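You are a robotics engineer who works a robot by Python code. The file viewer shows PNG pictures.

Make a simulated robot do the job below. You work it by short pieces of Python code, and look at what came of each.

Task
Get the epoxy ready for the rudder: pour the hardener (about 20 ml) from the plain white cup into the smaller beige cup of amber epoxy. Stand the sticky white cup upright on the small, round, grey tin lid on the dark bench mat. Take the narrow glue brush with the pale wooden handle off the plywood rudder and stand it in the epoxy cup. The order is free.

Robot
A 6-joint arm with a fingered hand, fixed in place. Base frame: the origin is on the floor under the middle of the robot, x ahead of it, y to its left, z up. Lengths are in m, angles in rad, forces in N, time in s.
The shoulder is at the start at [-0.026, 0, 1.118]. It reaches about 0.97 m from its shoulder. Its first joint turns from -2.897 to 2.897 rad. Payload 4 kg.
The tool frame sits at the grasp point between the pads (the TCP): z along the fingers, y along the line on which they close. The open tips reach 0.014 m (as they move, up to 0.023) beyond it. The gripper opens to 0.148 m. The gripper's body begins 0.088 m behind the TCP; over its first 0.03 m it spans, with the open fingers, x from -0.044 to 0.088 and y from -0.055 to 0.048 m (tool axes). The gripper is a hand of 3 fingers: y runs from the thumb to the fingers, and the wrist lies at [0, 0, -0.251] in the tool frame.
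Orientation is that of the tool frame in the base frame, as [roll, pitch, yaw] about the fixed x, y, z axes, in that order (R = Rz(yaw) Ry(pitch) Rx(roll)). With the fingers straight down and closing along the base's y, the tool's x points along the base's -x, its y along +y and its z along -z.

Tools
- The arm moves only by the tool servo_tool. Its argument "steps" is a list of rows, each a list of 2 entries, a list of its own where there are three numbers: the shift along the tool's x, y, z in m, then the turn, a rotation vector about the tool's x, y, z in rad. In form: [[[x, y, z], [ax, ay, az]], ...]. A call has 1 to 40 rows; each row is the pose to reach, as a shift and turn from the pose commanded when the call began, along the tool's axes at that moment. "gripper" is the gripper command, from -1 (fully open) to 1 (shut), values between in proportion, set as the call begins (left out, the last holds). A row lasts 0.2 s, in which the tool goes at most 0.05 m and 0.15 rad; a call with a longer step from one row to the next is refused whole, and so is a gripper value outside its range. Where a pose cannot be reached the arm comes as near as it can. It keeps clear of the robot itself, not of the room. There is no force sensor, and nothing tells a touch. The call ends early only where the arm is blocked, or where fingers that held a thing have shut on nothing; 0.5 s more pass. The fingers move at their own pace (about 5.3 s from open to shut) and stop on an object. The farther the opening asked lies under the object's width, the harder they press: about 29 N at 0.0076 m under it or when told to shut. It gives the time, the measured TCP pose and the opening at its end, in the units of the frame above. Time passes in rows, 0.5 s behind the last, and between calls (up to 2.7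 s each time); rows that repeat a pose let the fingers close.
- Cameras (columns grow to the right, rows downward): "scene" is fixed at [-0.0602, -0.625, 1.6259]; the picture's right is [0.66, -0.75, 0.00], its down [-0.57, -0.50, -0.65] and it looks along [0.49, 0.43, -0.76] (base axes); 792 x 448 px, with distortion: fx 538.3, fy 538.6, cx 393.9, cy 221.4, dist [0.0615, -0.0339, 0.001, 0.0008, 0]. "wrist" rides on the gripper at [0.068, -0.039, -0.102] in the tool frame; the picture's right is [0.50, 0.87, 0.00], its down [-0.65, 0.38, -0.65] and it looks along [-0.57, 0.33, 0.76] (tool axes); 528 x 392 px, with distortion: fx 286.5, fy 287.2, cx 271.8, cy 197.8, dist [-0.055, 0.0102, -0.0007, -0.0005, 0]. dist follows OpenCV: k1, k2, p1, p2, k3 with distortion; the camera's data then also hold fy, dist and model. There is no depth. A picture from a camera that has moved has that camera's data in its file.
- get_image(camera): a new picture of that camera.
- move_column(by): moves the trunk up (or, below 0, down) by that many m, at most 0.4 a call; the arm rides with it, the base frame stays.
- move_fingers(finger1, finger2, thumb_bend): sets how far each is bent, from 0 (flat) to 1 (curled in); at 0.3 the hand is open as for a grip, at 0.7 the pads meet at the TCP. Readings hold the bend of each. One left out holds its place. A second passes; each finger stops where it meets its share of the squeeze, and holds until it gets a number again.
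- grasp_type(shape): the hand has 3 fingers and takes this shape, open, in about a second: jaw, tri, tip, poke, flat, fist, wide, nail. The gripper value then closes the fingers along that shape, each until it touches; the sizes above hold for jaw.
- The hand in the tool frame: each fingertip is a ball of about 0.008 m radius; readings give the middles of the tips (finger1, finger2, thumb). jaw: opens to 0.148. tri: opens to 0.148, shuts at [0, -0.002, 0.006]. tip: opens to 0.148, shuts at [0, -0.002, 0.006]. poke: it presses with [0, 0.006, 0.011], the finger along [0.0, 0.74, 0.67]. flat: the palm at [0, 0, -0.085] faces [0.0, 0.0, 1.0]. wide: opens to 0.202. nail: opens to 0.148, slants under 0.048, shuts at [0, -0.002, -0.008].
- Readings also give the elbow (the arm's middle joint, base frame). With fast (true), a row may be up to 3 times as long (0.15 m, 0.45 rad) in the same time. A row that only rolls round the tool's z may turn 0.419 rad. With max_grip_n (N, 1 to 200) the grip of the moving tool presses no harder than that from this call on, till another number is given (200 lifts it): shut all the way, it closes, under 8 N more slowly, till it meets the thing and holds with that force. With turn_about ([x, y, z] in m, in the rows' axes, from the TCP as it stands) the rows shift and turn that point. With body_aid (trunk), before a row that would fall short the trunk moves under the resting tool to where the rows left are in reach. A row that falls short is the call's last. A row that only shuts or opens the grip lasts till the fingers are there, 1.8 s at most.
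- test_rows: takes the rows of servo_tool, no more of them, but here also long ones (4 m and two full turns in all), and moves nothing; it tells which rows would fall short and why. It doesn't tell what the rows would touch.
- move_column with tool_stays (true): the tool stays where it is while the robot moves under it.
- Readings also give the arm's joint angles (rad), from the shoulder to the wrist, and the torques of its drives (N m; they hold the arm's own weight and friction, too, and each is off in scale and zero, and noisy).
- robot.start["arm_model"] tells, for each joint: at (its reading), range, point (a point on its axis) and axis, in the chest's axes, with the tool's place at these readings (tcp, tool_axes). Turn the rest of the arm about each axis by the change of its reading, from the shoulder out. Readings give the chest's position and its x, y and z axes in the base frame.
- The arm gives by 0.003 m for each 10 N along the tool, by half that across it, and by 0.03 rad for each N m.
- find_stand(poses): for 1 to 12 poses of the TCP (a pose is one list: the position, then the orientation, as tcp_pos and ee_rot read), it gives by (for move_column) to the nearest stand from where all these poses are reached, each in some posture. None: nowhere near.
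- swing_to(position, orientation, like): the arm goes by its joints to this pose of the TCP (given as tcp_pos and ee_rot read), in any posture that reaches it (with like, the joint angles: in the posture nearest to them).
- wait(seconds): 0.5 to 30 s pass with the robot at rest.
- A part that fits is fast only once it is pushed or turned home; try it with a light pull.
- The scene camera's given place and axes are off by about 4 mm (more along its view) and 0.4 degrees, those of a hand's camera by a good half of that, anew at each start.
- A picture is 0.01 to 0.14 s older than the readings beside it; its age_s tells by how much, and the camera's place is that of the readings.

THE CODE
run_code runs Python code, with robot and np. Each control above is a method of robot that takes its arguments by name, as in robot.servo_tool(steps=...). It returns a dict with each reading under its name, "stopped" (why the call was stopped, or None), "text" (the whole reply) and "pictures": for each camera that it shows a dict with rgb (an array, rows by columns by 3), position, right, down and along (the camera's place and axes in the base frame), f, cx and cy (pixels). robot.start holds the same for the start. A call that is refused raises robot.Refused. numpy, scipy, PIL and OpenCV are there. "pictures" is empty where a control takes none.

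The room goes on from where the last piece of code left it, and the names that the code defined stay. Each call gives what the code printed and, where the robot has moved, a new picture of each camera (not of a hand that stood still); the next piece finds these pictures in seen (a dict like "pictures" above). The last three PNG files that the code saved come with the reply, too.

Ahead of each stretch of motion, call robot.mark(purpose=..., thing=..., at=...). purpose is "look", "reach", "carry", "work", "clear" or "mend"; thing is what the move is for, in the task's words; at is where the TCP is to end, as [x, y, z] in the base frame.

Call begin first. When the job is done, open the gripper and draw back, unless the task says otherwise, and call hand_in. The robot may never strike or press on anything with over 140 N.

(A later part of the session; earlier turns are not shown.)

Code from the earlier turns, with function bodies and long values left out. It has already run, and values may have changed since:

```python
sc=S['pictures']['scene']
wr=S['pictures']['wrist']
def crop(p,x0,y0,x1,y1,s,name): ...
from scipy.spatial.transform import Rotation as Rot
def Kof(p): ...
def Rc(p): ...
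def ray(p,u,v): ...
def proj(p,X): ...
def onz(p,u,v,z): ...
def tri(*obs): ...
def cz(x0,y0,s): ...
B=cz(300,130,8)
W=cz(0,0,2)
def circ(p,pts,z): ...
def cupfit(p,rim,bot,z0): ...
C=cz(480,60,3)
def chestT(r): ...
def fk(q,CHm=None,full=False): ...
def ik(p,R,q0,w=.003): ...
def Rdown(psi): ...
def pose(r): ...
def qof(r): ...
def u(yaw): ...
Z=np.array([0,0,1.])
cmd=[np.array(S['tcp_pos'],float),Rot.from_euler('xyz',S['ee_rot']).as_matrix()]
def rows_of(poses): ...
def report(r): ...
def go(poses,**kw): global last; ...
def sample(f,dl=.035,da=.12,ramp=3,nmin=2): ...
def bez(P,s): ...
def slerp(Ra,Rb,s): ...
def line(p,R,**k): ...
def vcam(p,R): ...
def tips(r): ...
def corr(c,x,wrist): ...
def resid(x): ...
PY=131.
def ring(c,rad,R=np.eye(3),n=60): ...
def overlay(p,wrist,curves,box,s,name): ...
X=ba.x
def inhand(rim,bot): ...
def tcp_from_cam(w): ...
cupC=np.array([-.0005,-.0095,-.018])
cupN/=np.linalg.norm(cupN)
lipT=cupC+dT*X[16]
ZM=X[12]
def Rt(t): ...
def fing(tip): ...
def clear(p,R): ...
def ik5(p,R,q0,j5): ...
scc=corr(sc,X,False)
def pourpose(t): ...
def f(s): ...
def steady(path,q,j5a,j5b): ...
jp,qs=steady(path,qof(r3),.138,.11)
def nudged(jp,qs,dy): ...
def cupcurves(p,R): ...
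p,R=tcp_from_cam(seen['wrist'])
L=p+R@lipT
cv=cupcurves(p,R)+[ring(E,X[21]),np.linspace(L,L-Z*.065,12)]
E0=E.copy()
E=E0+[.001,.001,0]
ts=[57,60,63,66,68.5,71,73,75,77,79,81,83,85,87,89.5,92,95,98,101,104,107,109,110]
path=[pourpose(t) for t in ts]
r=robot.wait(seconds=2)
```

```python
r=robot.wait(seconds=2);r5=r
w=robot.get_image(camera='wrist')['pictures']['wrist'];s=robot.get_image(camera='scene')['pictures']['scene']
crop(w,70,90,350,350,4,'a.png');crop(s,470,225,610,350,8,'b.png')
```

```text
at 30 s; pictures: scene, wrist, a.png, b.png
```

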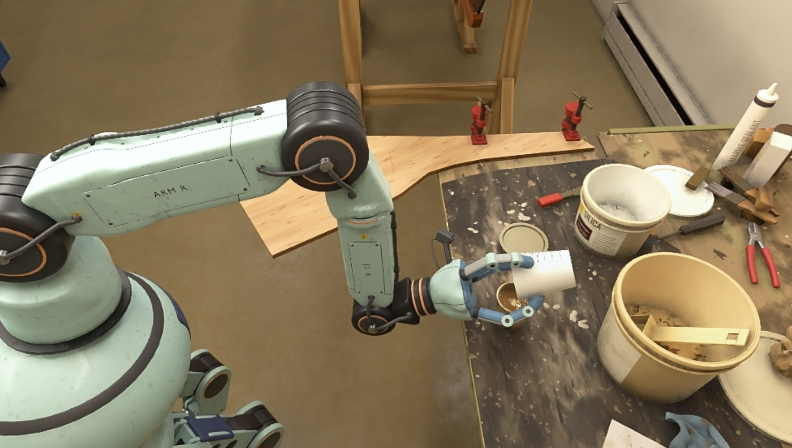

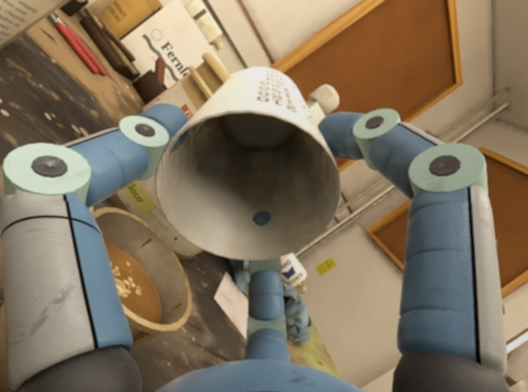

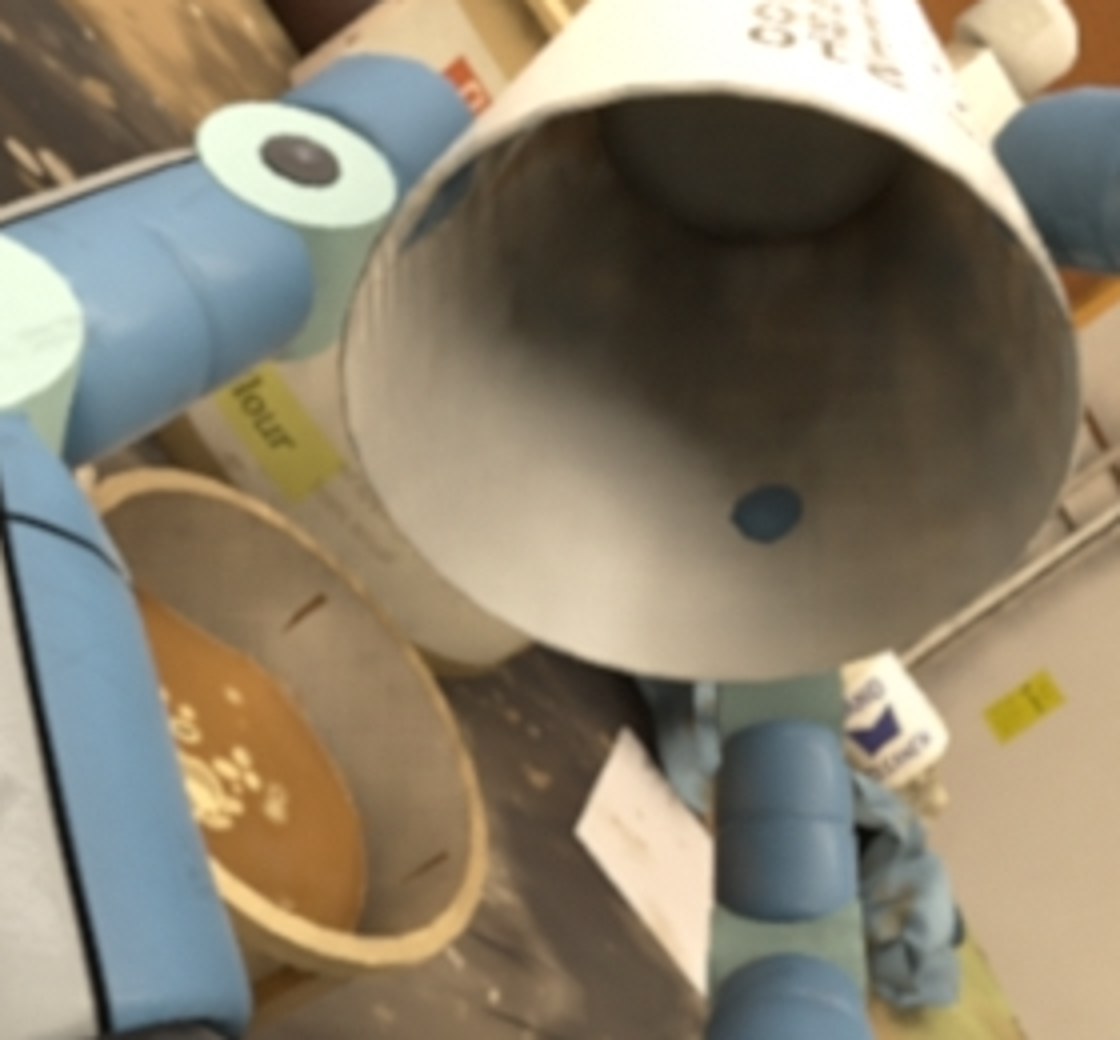

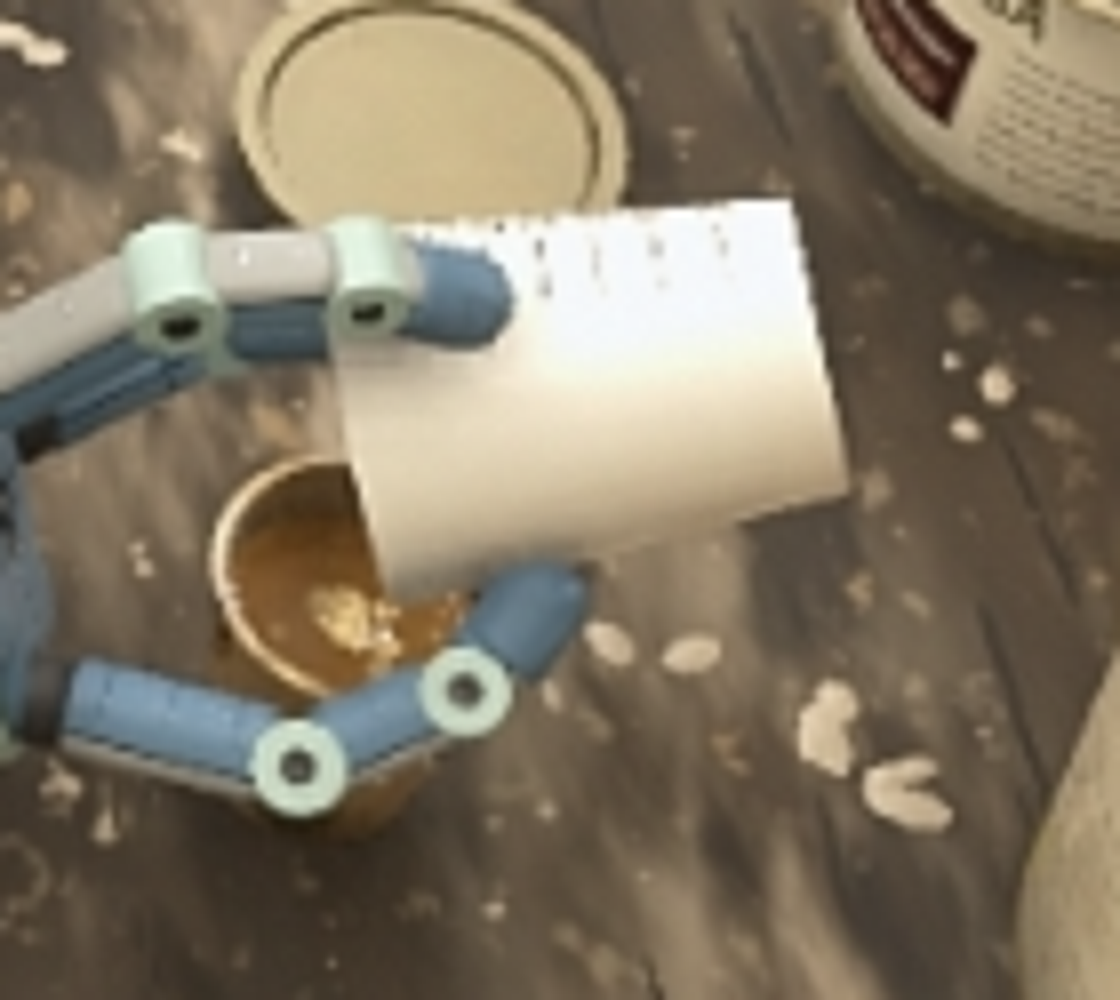

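```python
LID=np.array([X[23],X[24],ZM+.003])
def lidpose(psi,dz=0):
    R=Rdown(psi)@Rot.from_rotvec([.02,0,0]).as_matrix()
    return LID+Z*dz-R@(cupC+cupN*X[15]),R
def pl(p,R): return [*map(float,p),*map(float,Rot.from_matrix(R).as_euler('xyz'))]
print(lidpose(0)[1]@cupN)
for psi in (-60,-19,0,20):
    print(psi,lidpose(psi)[0],ik(*lidpose(psi),np.array([.6,1.1,.6,.1,1.3,.8])))
    print(robot.find_stand(poses=[pl(*lidpose(psi)),pl(*lidpose(psi,.06))])['text'])
```

```text
[ 0.001 -0.007 -1.   ]
-60 [ 0.5861 -0.3866  0.8723] (array([0.5742, 1.2788, 0.351 , 0.095 , 1.3859, 2.0318]), np.float64(6.731739803864449e-05))
by: None
-19 [ 0.5909 -0.3902  0.8723] (array([0.5754, 1.3459, 0.2115, 0.0958, 1.4609, 1.3219]), np.float64(0.01849997637531869))
by: None
0 [ 0.5937 -0.3906  0.8723] (array([0.5728, 1.3459, 0.2113, 0.0929, 1.4612, 0.9932]), np.float64(0.028243370932838324))
by: None
20 [ 0.5966 -0.3899  0.8723] (array([0.5683, 1.3456, 0.2112, 0.0877, 1.4614, 0.6492]), np.float64(0.03635086456828459))
by: None
at 35 s; pictures: scene, wrist
```

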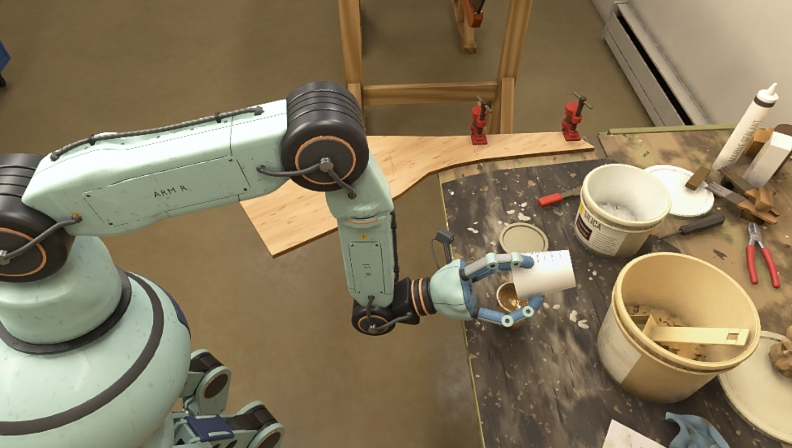

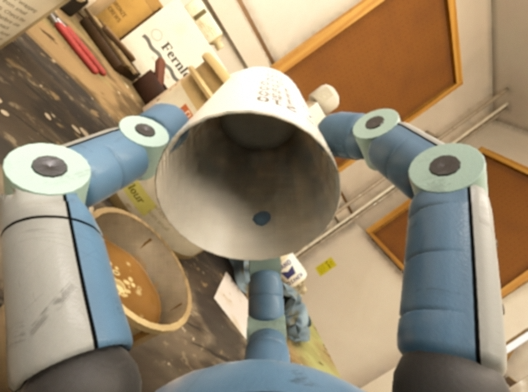

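```python
def lidpose(psi,lean,dz=0):
    R=Rot.from_rotvec(np.cross(Z,u(148))*np.radians(lean)).as_matrix()@Rdown(psi)@Rot.from_rotvec([.024,0,0]).as_matrix()
    return LID+Z*dz-R@(cupC+cupN*X[15]),R
sl=cupfit(scc,[C(*q) for q in [(410,311),(335,335),(305,390),(340,455),(410,495),(480,505),(550,478),(575,425),(545,368),(480,325)]],[C(*q) for q in [(283,510),(305,555),(360,587),(410,595),(450,585)]],ZM)[0];print(sl)
def carry(psi,lean):
    a=cmd[0].copy();pe,Re=lidpose(psi,lean,.028);R0=Rt(0)
    def f(s):
        t=110*(1-min(1,s/.9))**1.25;k=np.clip((s-.25)/.7,0,1);k=k*k*(3-2*k)
        Rb=slerp(R0,Re,k);R=Rot.from_rotvec(np.cross(Z,u(PY+17*k))*np.radians(t)).as_matrix()@Rb
        return bez([a,a+[.015,-.02,.015],[.47,-.46,.985],[.56,-.40,.985],pe+[-.002,.001,.04],pe],s),R
    path=sample(f,dl=.025,da=.12,ramp=3)
    q=qof(r5);out=[];qs=[]
    for i,(p,R) in enumerate(path):
        qf,_=ik(p,R,q,w=.02);wgt=np.clip((abs(q[4])-.6)/.5,0,1)
        q,e=ik5(p,R,q,wgt*qf[3]+(1-wgt)*.12);out.append((p,slerp(fk(q)[1],R,wgt)));qs.append(q)
    return out,qs
for psi,lean in ((-40,3),(-55,2),(-55,3),(-70,2)):
    jp,qs=carry(psi,lean);print(psi,lean,len(jp),qs[-1].round(2),robot.test_rows(steps=rows_of(jp+[lidpose(psi,lean,0)]))['text'].split('\n')[0])
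jp,qs=carry(-55,2.5)
for (p,R),q in zip(jp,qs):print(p,round(np.degrees(np.arccos(-R[2,2]))),q.round(2),np.array(clear(p,R)))
```

```text
[ 0.7219 -0.4886  0.1105  0.0775  0.0605]
-40 3 20 [0.58 1.12 0.59 0.11 1.25 1.66] every row is in reach
-55 2 21 [0.58 1.14 0.57 0.1  1.28 1.93] every row is in reach
-55 3 21 [0.58 1.1  0.65 0.11 1.22 1.92] every row is in reach
-70 2 22 [0.58 1.11 0.62 0.1  1.25 2.19] every row is in reach
[ 0.4363 -0.4644  0.9384] 108 [ 0.7   1.13  1.86  0.19 -1.83  1.13] [0.027 0.021 0.027 0.046 0.092 0.186]
[ 0.4386 -0.4666  0.9409] 103 [ 0.7   1.08  1.91  0.18 -1.74  1.13] [0.03  0.024 0.028 0.043 0.09  0.187]
[ 0.4425 -0.4686  0.9449] 97 [ 0.7   0.99  1.97  0.17 -1.6   1.12] [0.034 0.031 0.033 0.04  0.088 0.187]
[ 0.4472 -0.469   0.9492] 90 [ 0.7   0.9   2.01  0.16 -1.44  1.12] [0.038 0.039 0.043 0.038 0.086 0.184]
[ 0.4527 -0.468   0.9535] 84 [ 0.7   0.82  2.03  0.16 -1.27  1.11] [0.042 0.047 0.054 0.037 0.086 0.18 ]
[ 0.4593 -0.4655  0.9577] 77 [ 0.7   0.74  2.04  0.16 -1.08  1.1 ] [0.045 0.054 0.067 0.037 0.087 0.178]
[ 0.4669 -0.4617  0.9616] 70 [ 0.69  0.67  2.02  0.17 -0.88  1.08] [0.048 0.059 0.08  0.04  0.088 0.176]
[ 0.4755 -0.4567  0.9648] 64 [ 0.69  0.62  1.99  0.15 -0.68  1.1 ] [0.051 0.062 0.094 0.045 0.091 0.173]
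[ 0.4848 -0.4509  0.9672] 58 [ 0.69  0.58  1.94  0.13 -0.49  1.15] [0.054 0.064 0.106 0.053 0.092 0.17 ]
[ 0.4946 -0.4446  0.9687] 52 [ 0.68  0.56  1.87  0.12 -0.3   1.21] [0.058 0.065 0.117 0.062 0.093 0.168]
[ 0.5046 -0.438   0.9692] 46 [ 0.67  0.56  1.8   0.12 -0.13  1.27] [0.061 0.066 0.127 0.073 0.095 0.166]
[ 0.5147 -0.4311  0.9688] 41 [0.66 0.57 1.71 0.12 0.04 1.34] [0.066 0.068 0.135 0.084 0.098 0.164]
[ 0.5248 -0.4242  0.9672] 35 [0.65 0.59 1.61 0.12 0.21 1.41] [0.071 0.072 0.143 0.096 0.101 0.161]
[ 0.5349 -0.4173  0.9645] 30 [0.64 0.63 1.51 0.12 0.37 1.49] [0.077 0.077 0.149 0.107 0.105 0.159]
[ 0.5448 -0.4105  0.9605] 25 [0.63 0.68 1.39 0.12 0.52 1.57] [0.084 0.083 0.153 0.12  0.11  0.155]
[ 0.5544 -0.4041  0.955 ] 20 [0.62 0.74 1.26 0.12 0.68 1.65] [0.09  0.089 0.156 0.129 0.114 0.152]
[ 0.5635 -0.398   0.9477] 15 [0.61 0.81 1.11 0.12 0.85 1.73] [0.097 0.095 0.156 0.136 0.113 0.148]
[ 0.5718 -0.3925  0.9379] 9 [0.6  0.91 0.93 0.12 1.03 1.81] [0.102 0.101 0.155 0.142 0.112 0.143]
[ 0.5794 -0.3878  0.9233] 4 [0.59 1.06 0.66 0.11 1.24 1.9 ] [0.107 0.105 0.151 0.147 0.112 0.137]
[ 0.5831 -0.3859  0.908 ] 3 [0.58 1.1  0.61 0.1  1.26 1.93] [0.109 0.105 0.14  0.151 0.113 0.133]
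[ 0.5838 -0.3859  0.9001] 3 [0.58 1.12 0.61 0.1  1.25 1.93] [0.108 0.103 0.134 0.152 0.114 0.131]
at 38 s; pictures: scene, wrist
```

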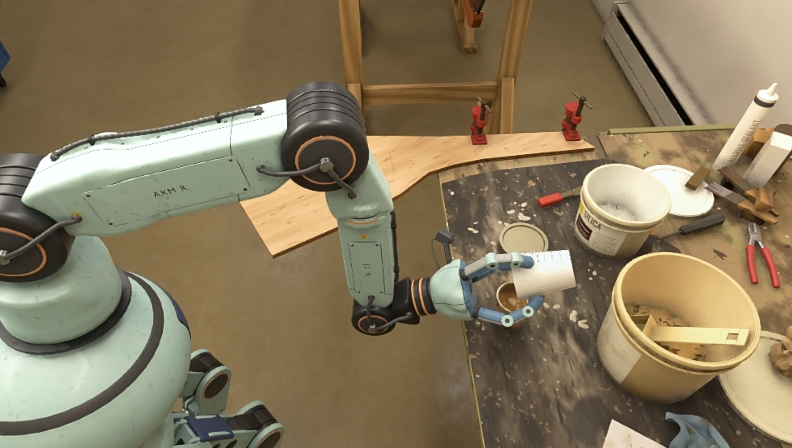

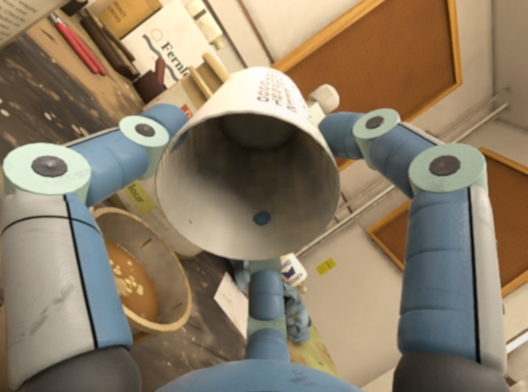

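```python
jp,qs=carry(-55,2)
t=robot.test_rows(steps=rows_of(jp))['text'];print(t)
if t.startswith('every'):
    robot.mark(purpose='carry',thing='white cup onto the grey tin lid',at=lidpose(-55,2)[0].tolist())
    r=go(jp);r6=r
```

```text
every row is in reach
fingertips at the last pose, as now bent (base frame): [[0.59, -0.42, 0.894], [0.555, -0.369, 0.892], [0.622, -0.359, 0.896]]
t 42.4 stop None p [ 0.5852 -0.3851  0.8991] err [ 0.0009  0.0011 -0.001 ] rerr [0.002  0.0027 0.0021] w 0.0665 q [0.579, 1.14, 0.0, 0.562, 0.101, 1.281, 1.929] tips [[0.0315, 0.014, 0.0053], [-0.0309, 0.0139, 0.0049], [-0.0001, -0.0484, 0.0059]]
at 43 s; pictures: scene, wrist
```

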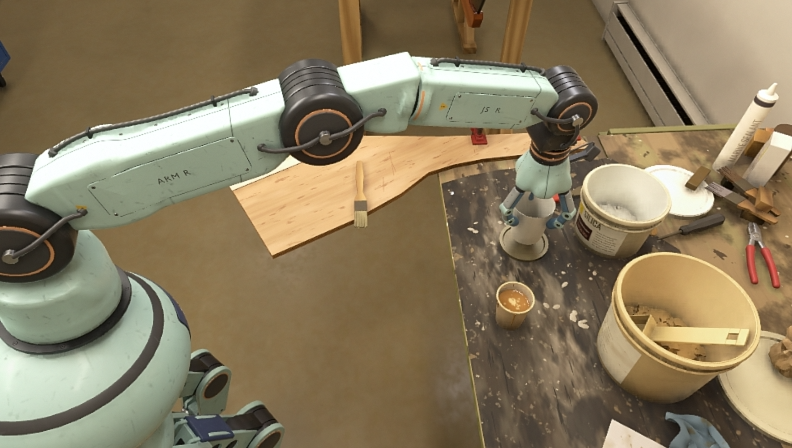

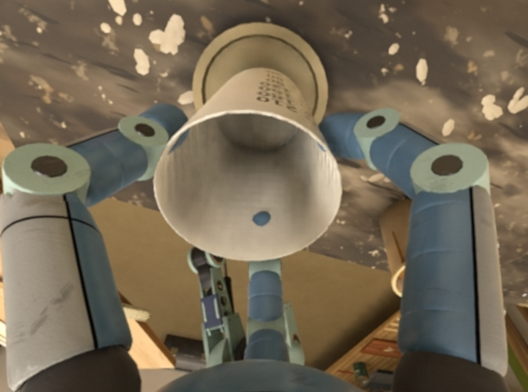

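```python
w6=seen['wrist'];p,R=tcp_from_cam(w6);b=p+R@(cupC+cupN*X[15]);print(p,b)
cv=cupcurves(p,R)+[ring([X[23],X[24],ZM+X[25]],X[26]),ring([b[0],b[1],LID[2]],X[17])]
overlay(w6,True,cv,(130,0,390,270),4,'a.png')
overlay(seen['scene'],False,cv,(480,180,590,340),7,'b.png')
crop(w6,180,10,340,130,7,'c.png')
```

```text
[ 0.5842 -0.3867  0.8977] [ 0.5931 -0.3825  0.8308]
at 43 s; pictures: a.png, b.png, c.png
```

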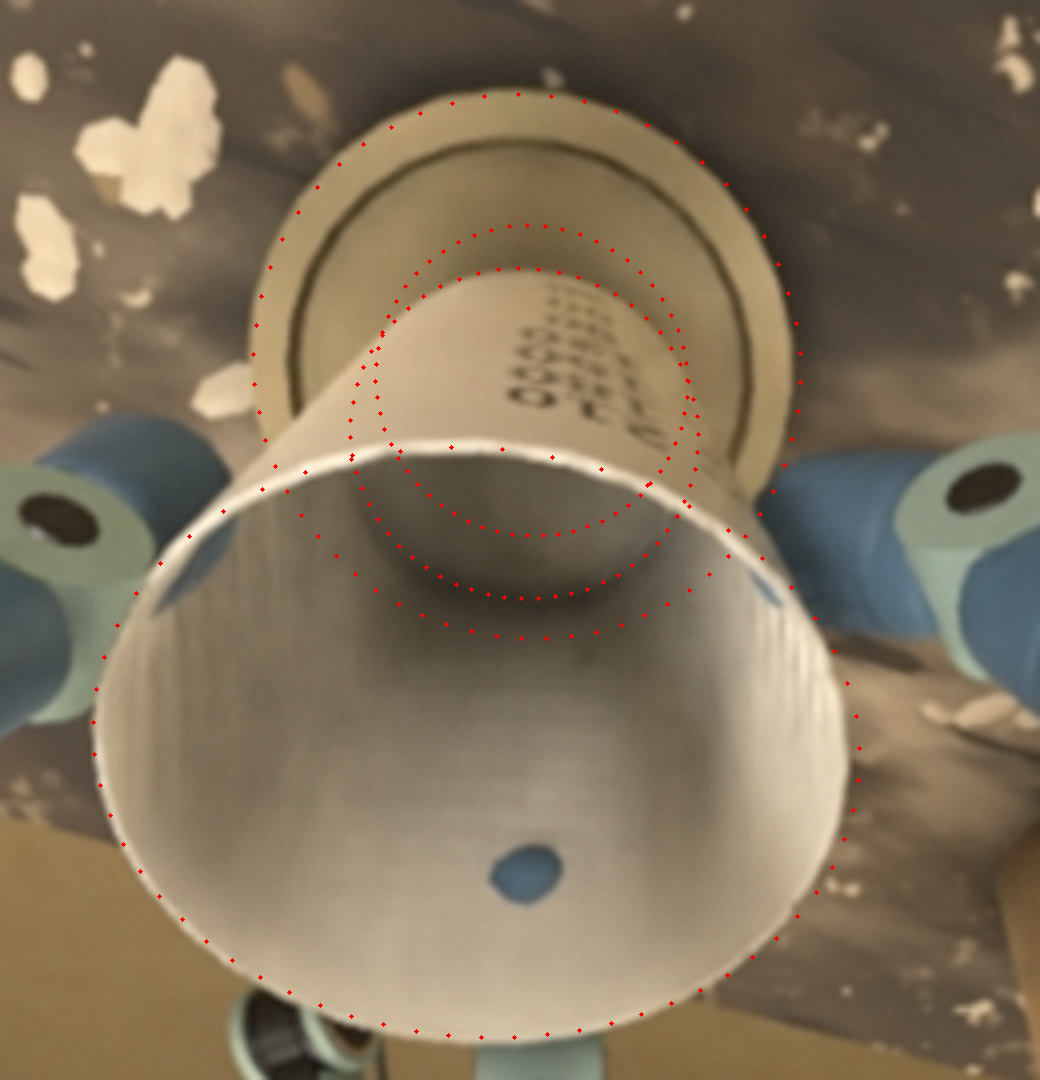

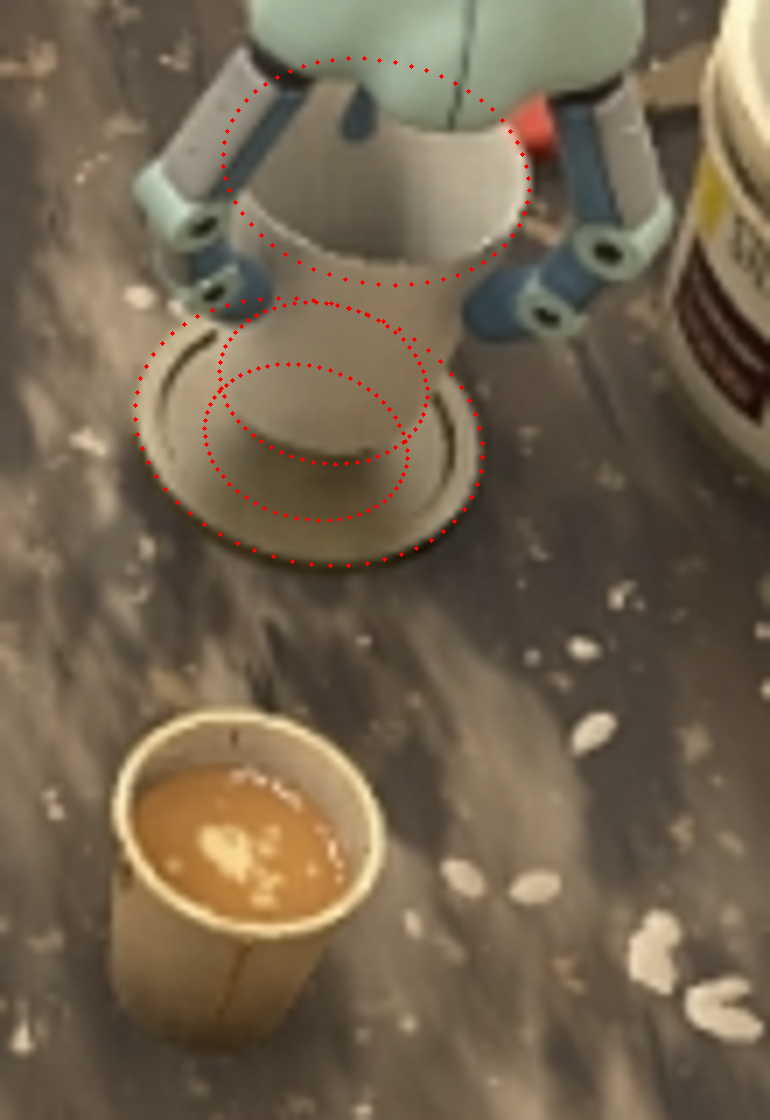

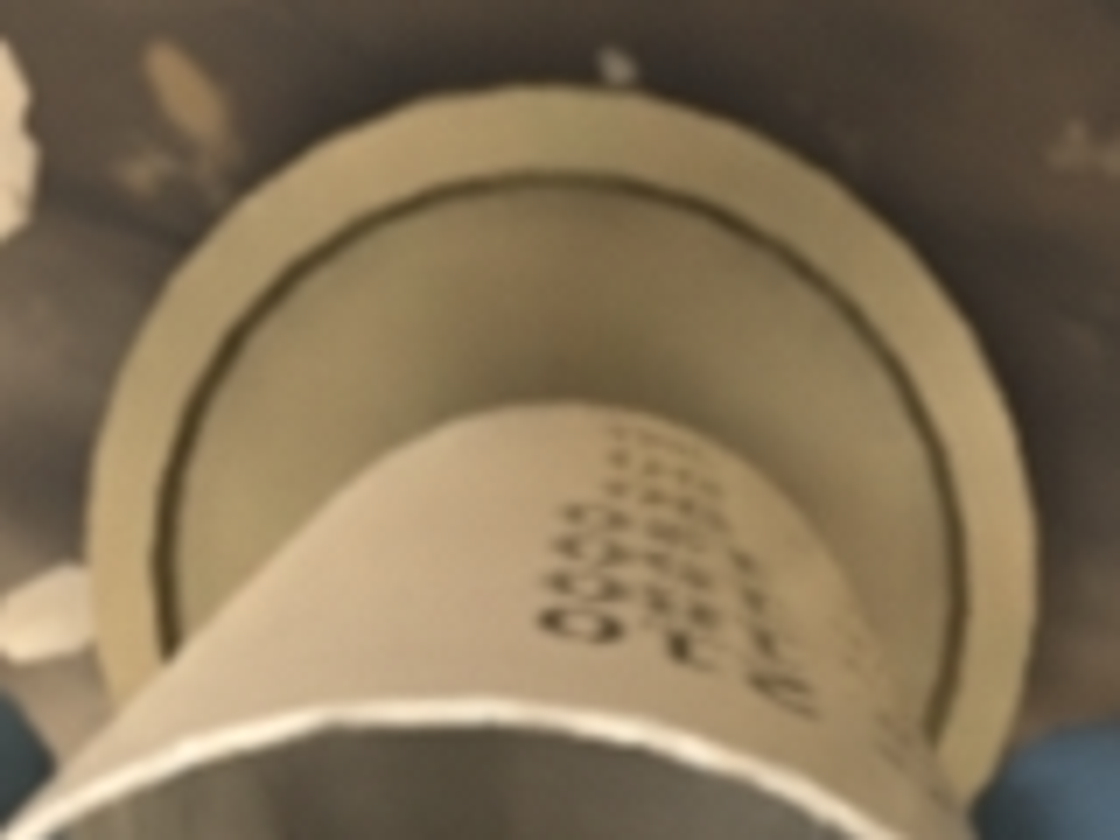

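```python
pe,Re=lidpose(-55,1.2,.0012)
path=line(pe,Re,dl=.008,ramp=2)
t=robot.test_rows(steps=rows_of(path))['text'];print(t,pe,len(path))
if t.startswith('every'):
    r=go(path)
    wq=robot.get_image(camera='wrist')['pictures']['wrist']
    overlay(wq,True,cupcurves(*tcp_from_cam(wq)),(130,0,390,270),3,'a.png')
    robot.mark(purpose='clear',thing='white cup on the grey tin lid',at=pe.tolist())
    r=go([(pe,Re)],gripper=-.55)
```

```text
every row is in reach
fingertips at the last pose, as now bent (base frame): [[0.591, -0.42, 0.868], [0.556, -0.369, 0.867], [0.624, -0.359, 0.869]] [ 0.5851 -0.3867  0.8734] 5
t 44.3 stop None p [ 0.5847 -0.3868  0.8761] err [-0.0004 -0.0001  0.0027] rerr [-0.0027 -0.0061  0.0011] w 0.0666 q [0.578, 1.185, 0.0, 0.536, 0.106, 1.269, 1.927] tips [[0.0315, 0.014, 0.0053], [-0.0309, 0.0139, 0.0049], [-0.0006, -0.0474, 0.0064]]
t 46.9 stop None p [ 0.5835 -0.3859  0.8741] err [-0.0016  0.0008  0.0007] rerr [-0.0013 -0.0063  0.0011] w 0.114 q [0.578, 1.187, 0.0, 0.539, 0.105, 1.265, 1.927] tips [[0.0566, 0.0317, 0.0066], [-0.0561, 0.0324, 0.0061], [-0.0009, -0.0639, 0.0066]]
at 47 s; pictures: scene, wrist, a.png
```

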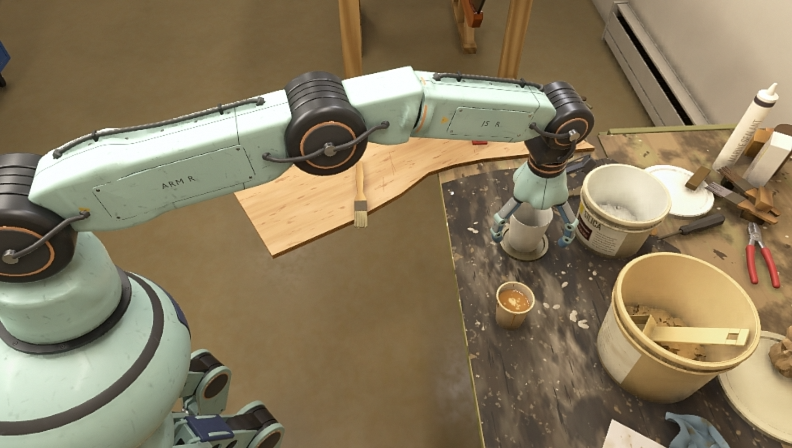

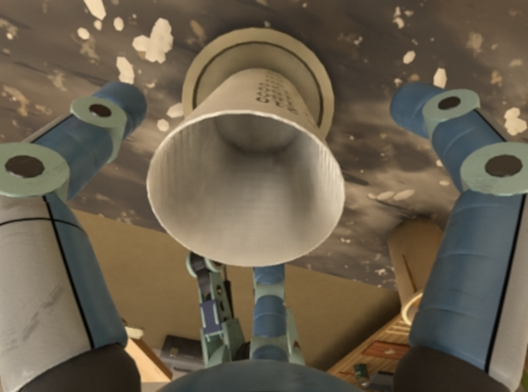

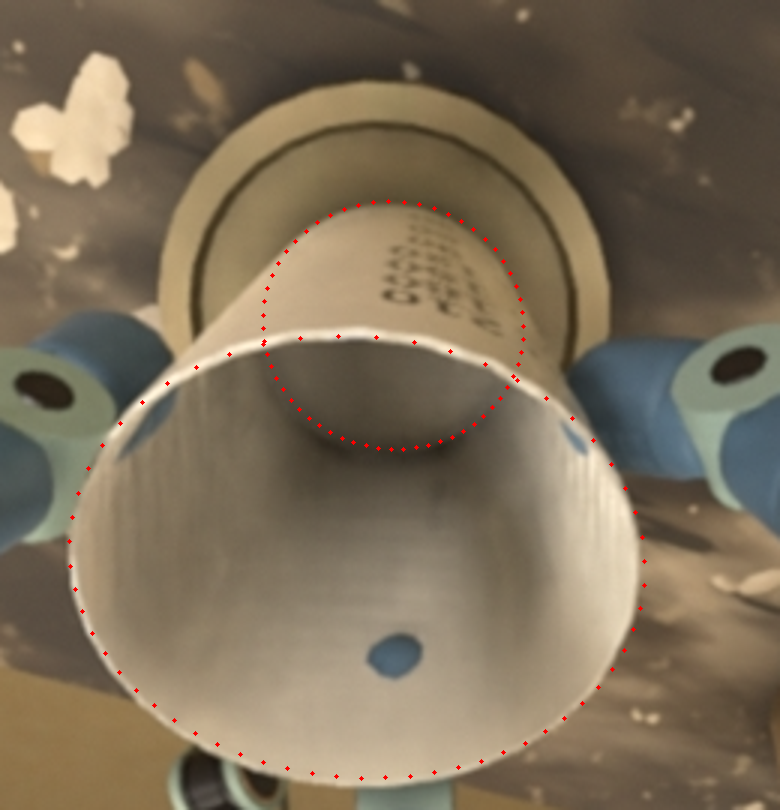

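```python
r7=r
w0c=corr(wr,X,True)
print('tip',tri((scc,*B(477,247)),(w0c,*W(562,162))))
print('strip',tri((scc,*B(375,108)),(w0c,*W(617,232))))
print('cross',tri((scc,*B(668,440)),(w0c,*W(463,72))))
for n,q in dict(tip=(477,247),wide=(477,380),neck=(481,490),fer0=(484,565),fer1=(486,647),end=(487,780),wl=(445,380),wr=(510,380),fl=(434,600),fr=(537,600),nl=(457,490),nr=(505,490)).items(): print(n,onz(scc,*B(*q),.827))
crop(wr,200,0,340,130,8,'a.png')
crop(seen['scene'],335,150,390,235,13,'b.png')
```

```text
tip (array([0.5397, 0.0004, 0.82  ]), [0.0004, 0.0004])
strip (array([0.5655, 0.0653, 0.8145]), [0.0003, 0.0003])
cross (array([ 0.5233, -0.0839,  0.8155]), [0.0004, 0.0004])
tip [ 0.5342 -0.0048  0.827 ]
wide [ 0.4979 -0.0396  0.827 ]
neck [ 0.4701 -0.0677  0.827 ]
fer0 [ 0.4519 -0.0863  0.827 ]
fer1 [ 0.4324 -0.1056  0.827 ]
end [ 0.4018 -0.1353  0.827 ]
wl [ 0.4924 -0.0334  0.827 ]
wr [ 0.5036 -0.046   0.827 ]
fl [ 0.4351 -0.0851  0.827 ]
fr [ 0.4521 -0.1043  0.827 ]
nl [ 0.4661 -0.0632  0.827 ]
nr [ 0.4742 -0.0723  0.827 ]
at 47 s; pictures: a.png, b.png
```

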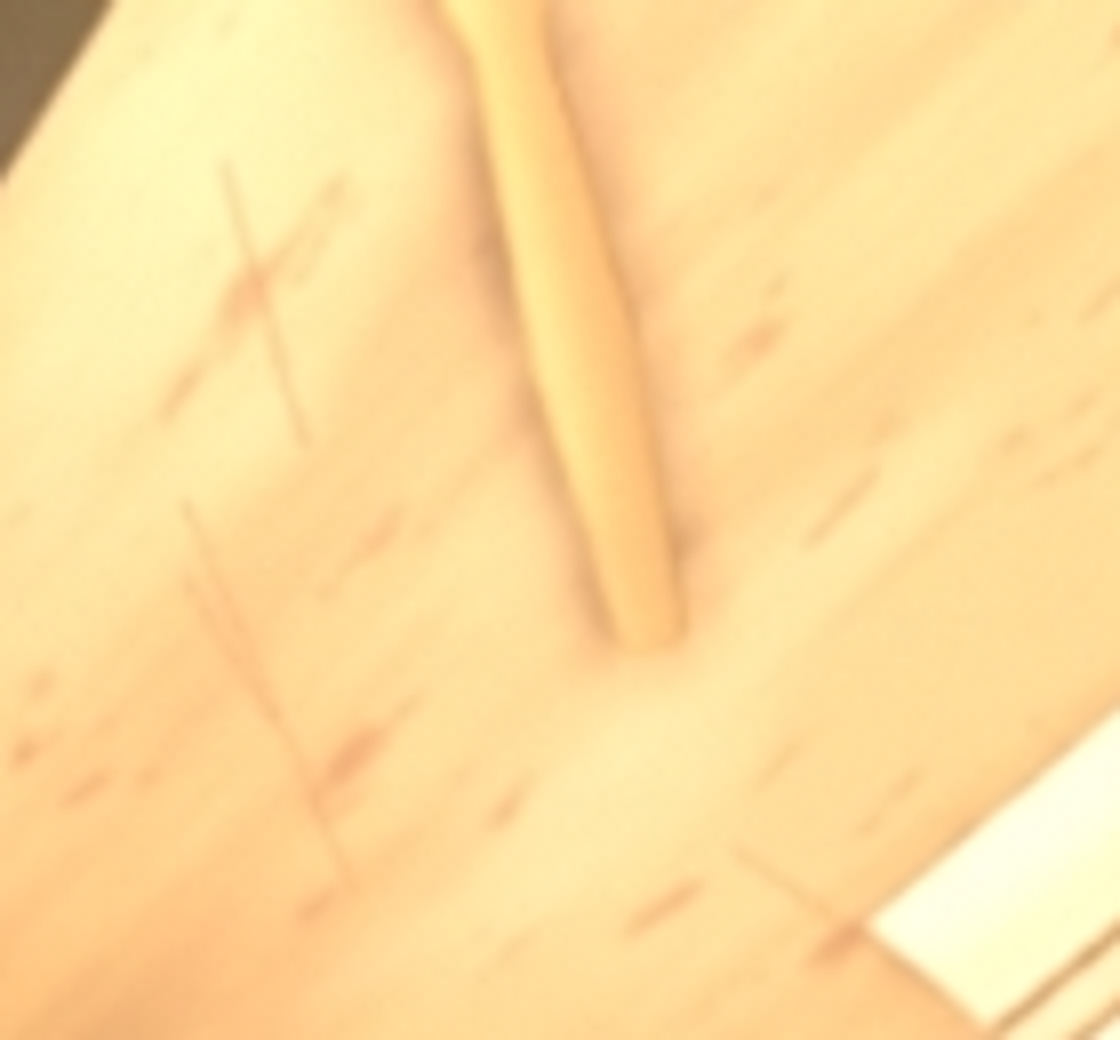

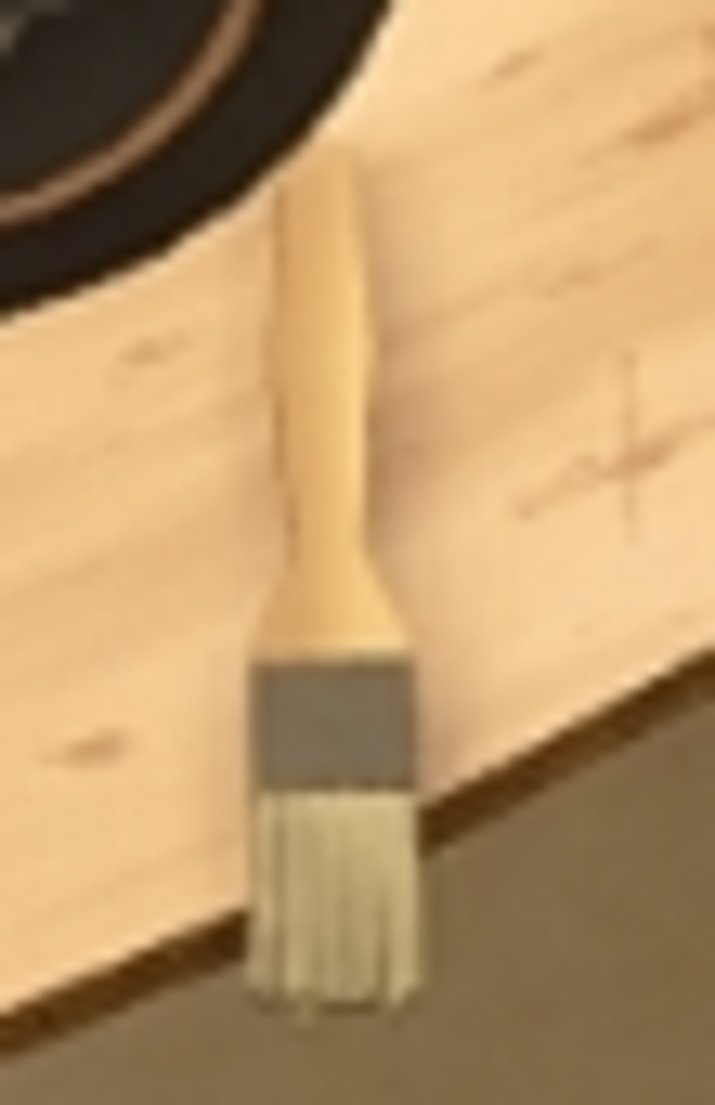

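```python
BG=np.array([.497,-.0405,.815]);RB=Rdown(44.6)
pre=BG+RB[:,1]*.005+Z*.05
a,Ra=cmd[0].copy(),cmd[1].copy()
def f(s):
    k=np.clip((s-.17)/.73,0,1);k=k*k*(3-2*k)
    lean=4*np.sin(np.pi*min(1,s/.6))
    return bez([a,a+Z*.11,[.57,-.36,1.0],pre+[0,-.02,.08],pre],s),Rot.from_rotvec(np.cross(Z,u(148))*np.radians(lean)).as_matrix()@slerp(Ra,RB,k)
path=sample(f,dl=.035,da=.14,ramp=3)
q=qof(r7)
for p,R in path:
    q,e=ik(p,R,q);print(p,q.round(2),round(e,4))
t=robot.test_rows(steps=rows_of(path))['text'];print(t)
if t.startswith('every'):
    r=robot.grasp_type(shape='nail');report(r)
    robot.mark(purpose='reach',thing='narrow glue brush on the rudder',at=(BG+RB[:,1]*.005).tolist())
    r=go(path,gripper=.5);r8=r
```

```text
[ 0.585  -0.3865  0.8847] [0.58 1.17 0.55 0.1  1.27 1.93] 0.0
[ 0.5844 -0.3849  0.9072] [0.58 1.1  0.63 0.1  1.24 1.93] 0.0
[ 0.5807 -0.3743  0.9389] [0.57 0.98 0.78 0.11 1.18 1.92] 0.0
[ 0.5746 -0.3543  0.9566] [0.55 0.88 0.92 0.1  1.13 1.81] 0.0
[ 0.5696 -0.337   0.9629] [0.54 0.83 1.   0.1  1.1  1.69] 0.0
[ 0.565  -0.3199  0.9659] [0.52 0.79 1.06 0.1  1.08 1.57] 0.0
[ 0.5603 -0.3025  0.9669] [0.5  0.76 1.12 0.09 1.07 1.46] 0.0
[ 0.5556 -0.2845  0.9664] [0.47 0.73 1.18 0.09 1.06 1.35] 0.0
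[ 0.5507 -0.2656  0.9649] [0.45 0.7  1.23 0.09 1.04 1.24] 0.0
[ 0.5457 -0.2458  0.9622] [0.42 0.68 1.28 0.08 1.03 1.13] 0.0
[ 0.5405 -0.2249  0.9584] [0.39 0.66 1.33 0.08 1.02 1.02] 0.0
[ 0.535  -0.2024  0.9533] [0.36 0.63 1.39 0.07 0.98 0.92] 0.0
[ 0.5292 -0.178   0.9468] [0.32 0.61 1.46 0.06 0.94 0.82] 0.0
[ 0.5227 -0.1508  0.938 ] [0.28 0.59 1.53 0.06 0.89 0.74] 0.0
[ 0.5158 -0.1202  0.9261] [0.22 0.57 1.59 0.05 0.84 0.66] 0.0
[ 0.5092 -0.0904  0.9114] [0.17 0.57 1.65 0.03 0.79 0.63] 0.0
[ 0.5035 -0.063   0.8923] [0.12 0.58 1.69 0.03 0.73 0.65] 0.0
[ 0.5009 -0.0484  0.8754] [0.09 0.6  1.71 0.02 0.69 0.69] 0.0
[ 0.5005 -0.0441  0.865 ] [0.08 0.62 1.72 0.02 0.67 0.69] 0.0
every row is in reach
fingertips at the last pose, as now bent (base frame): [[0.562, -0.028, 0.859], [0.483, -0.106, 0.859], [0.454, 0.002, 0.859]]
t 47.8 stop None p [ 0.5835 -0.3859  0.8741] err [-0.0016  0.0008  0.0007] rerr [-0.0013 -0.0063  0.0011] w 0.1447 q [0.578, 1.187, 0.0, 0.539, 0.105, 1.265, 1.927] tips [[0.0712, 0.0404, 0.007], [-0.0711, 0.0413, 0.0056], [0.0002, -0.0814, 0.0063]]
t 52.1 stop None p [ 0.5001 -0.0425  0.8645] err [-0.0004  0.0016 -0.0005] rerr [-0.0002  0.0068 -0.0004] w 0.0375 q [0.082, 0.623, 0.0, 1.712, 0.017, 0.672, 0.696] tips [[0.0225, 0.013, -0.0082], [-0.0228, 0.0123, -0.0082], [-0.0002, -0.0261, -0.0073]]
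at 53 s; pictures: scene, wrist
```

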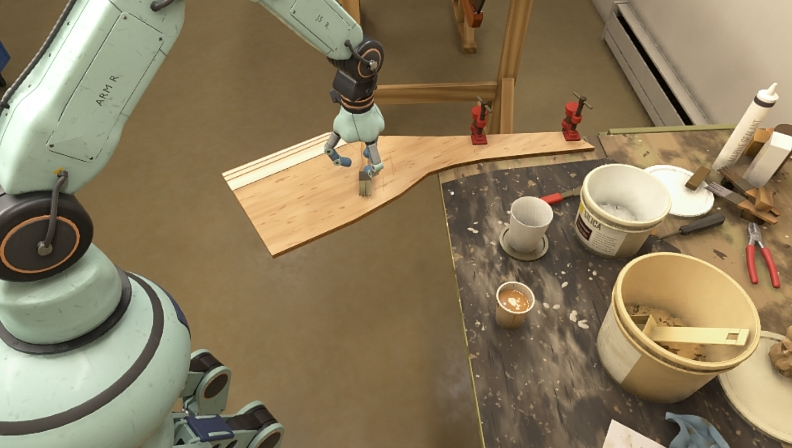

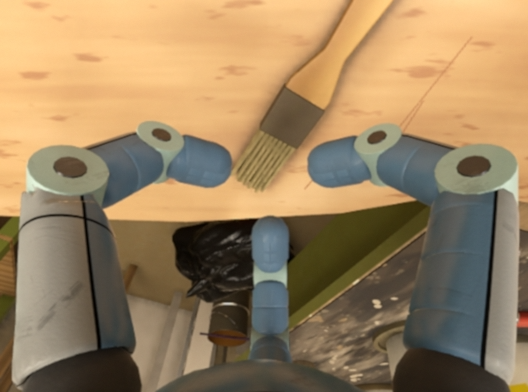

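```python
w8=robot.get_image(camera='wrist')['pictures']['wrist'];s8=robot.get_image(camera='scene')['pictures']['scene']
print(np.abs(w8['rgb'].astype(float)-seen['wrist']['rgb']).mean(),tcp_from_cam(w8)[0])
crop(w8,200,0,500,230,4,'a.png');crop(s8,310,110,420,230,9,'b.png');crop(sc,310,110,420,230,9,'c.png')
```

```text
6.351158266336838 [ 0.5011 -0.0444  0.8638]
at 53 s; pictures: a.png, b.png, c.png
```

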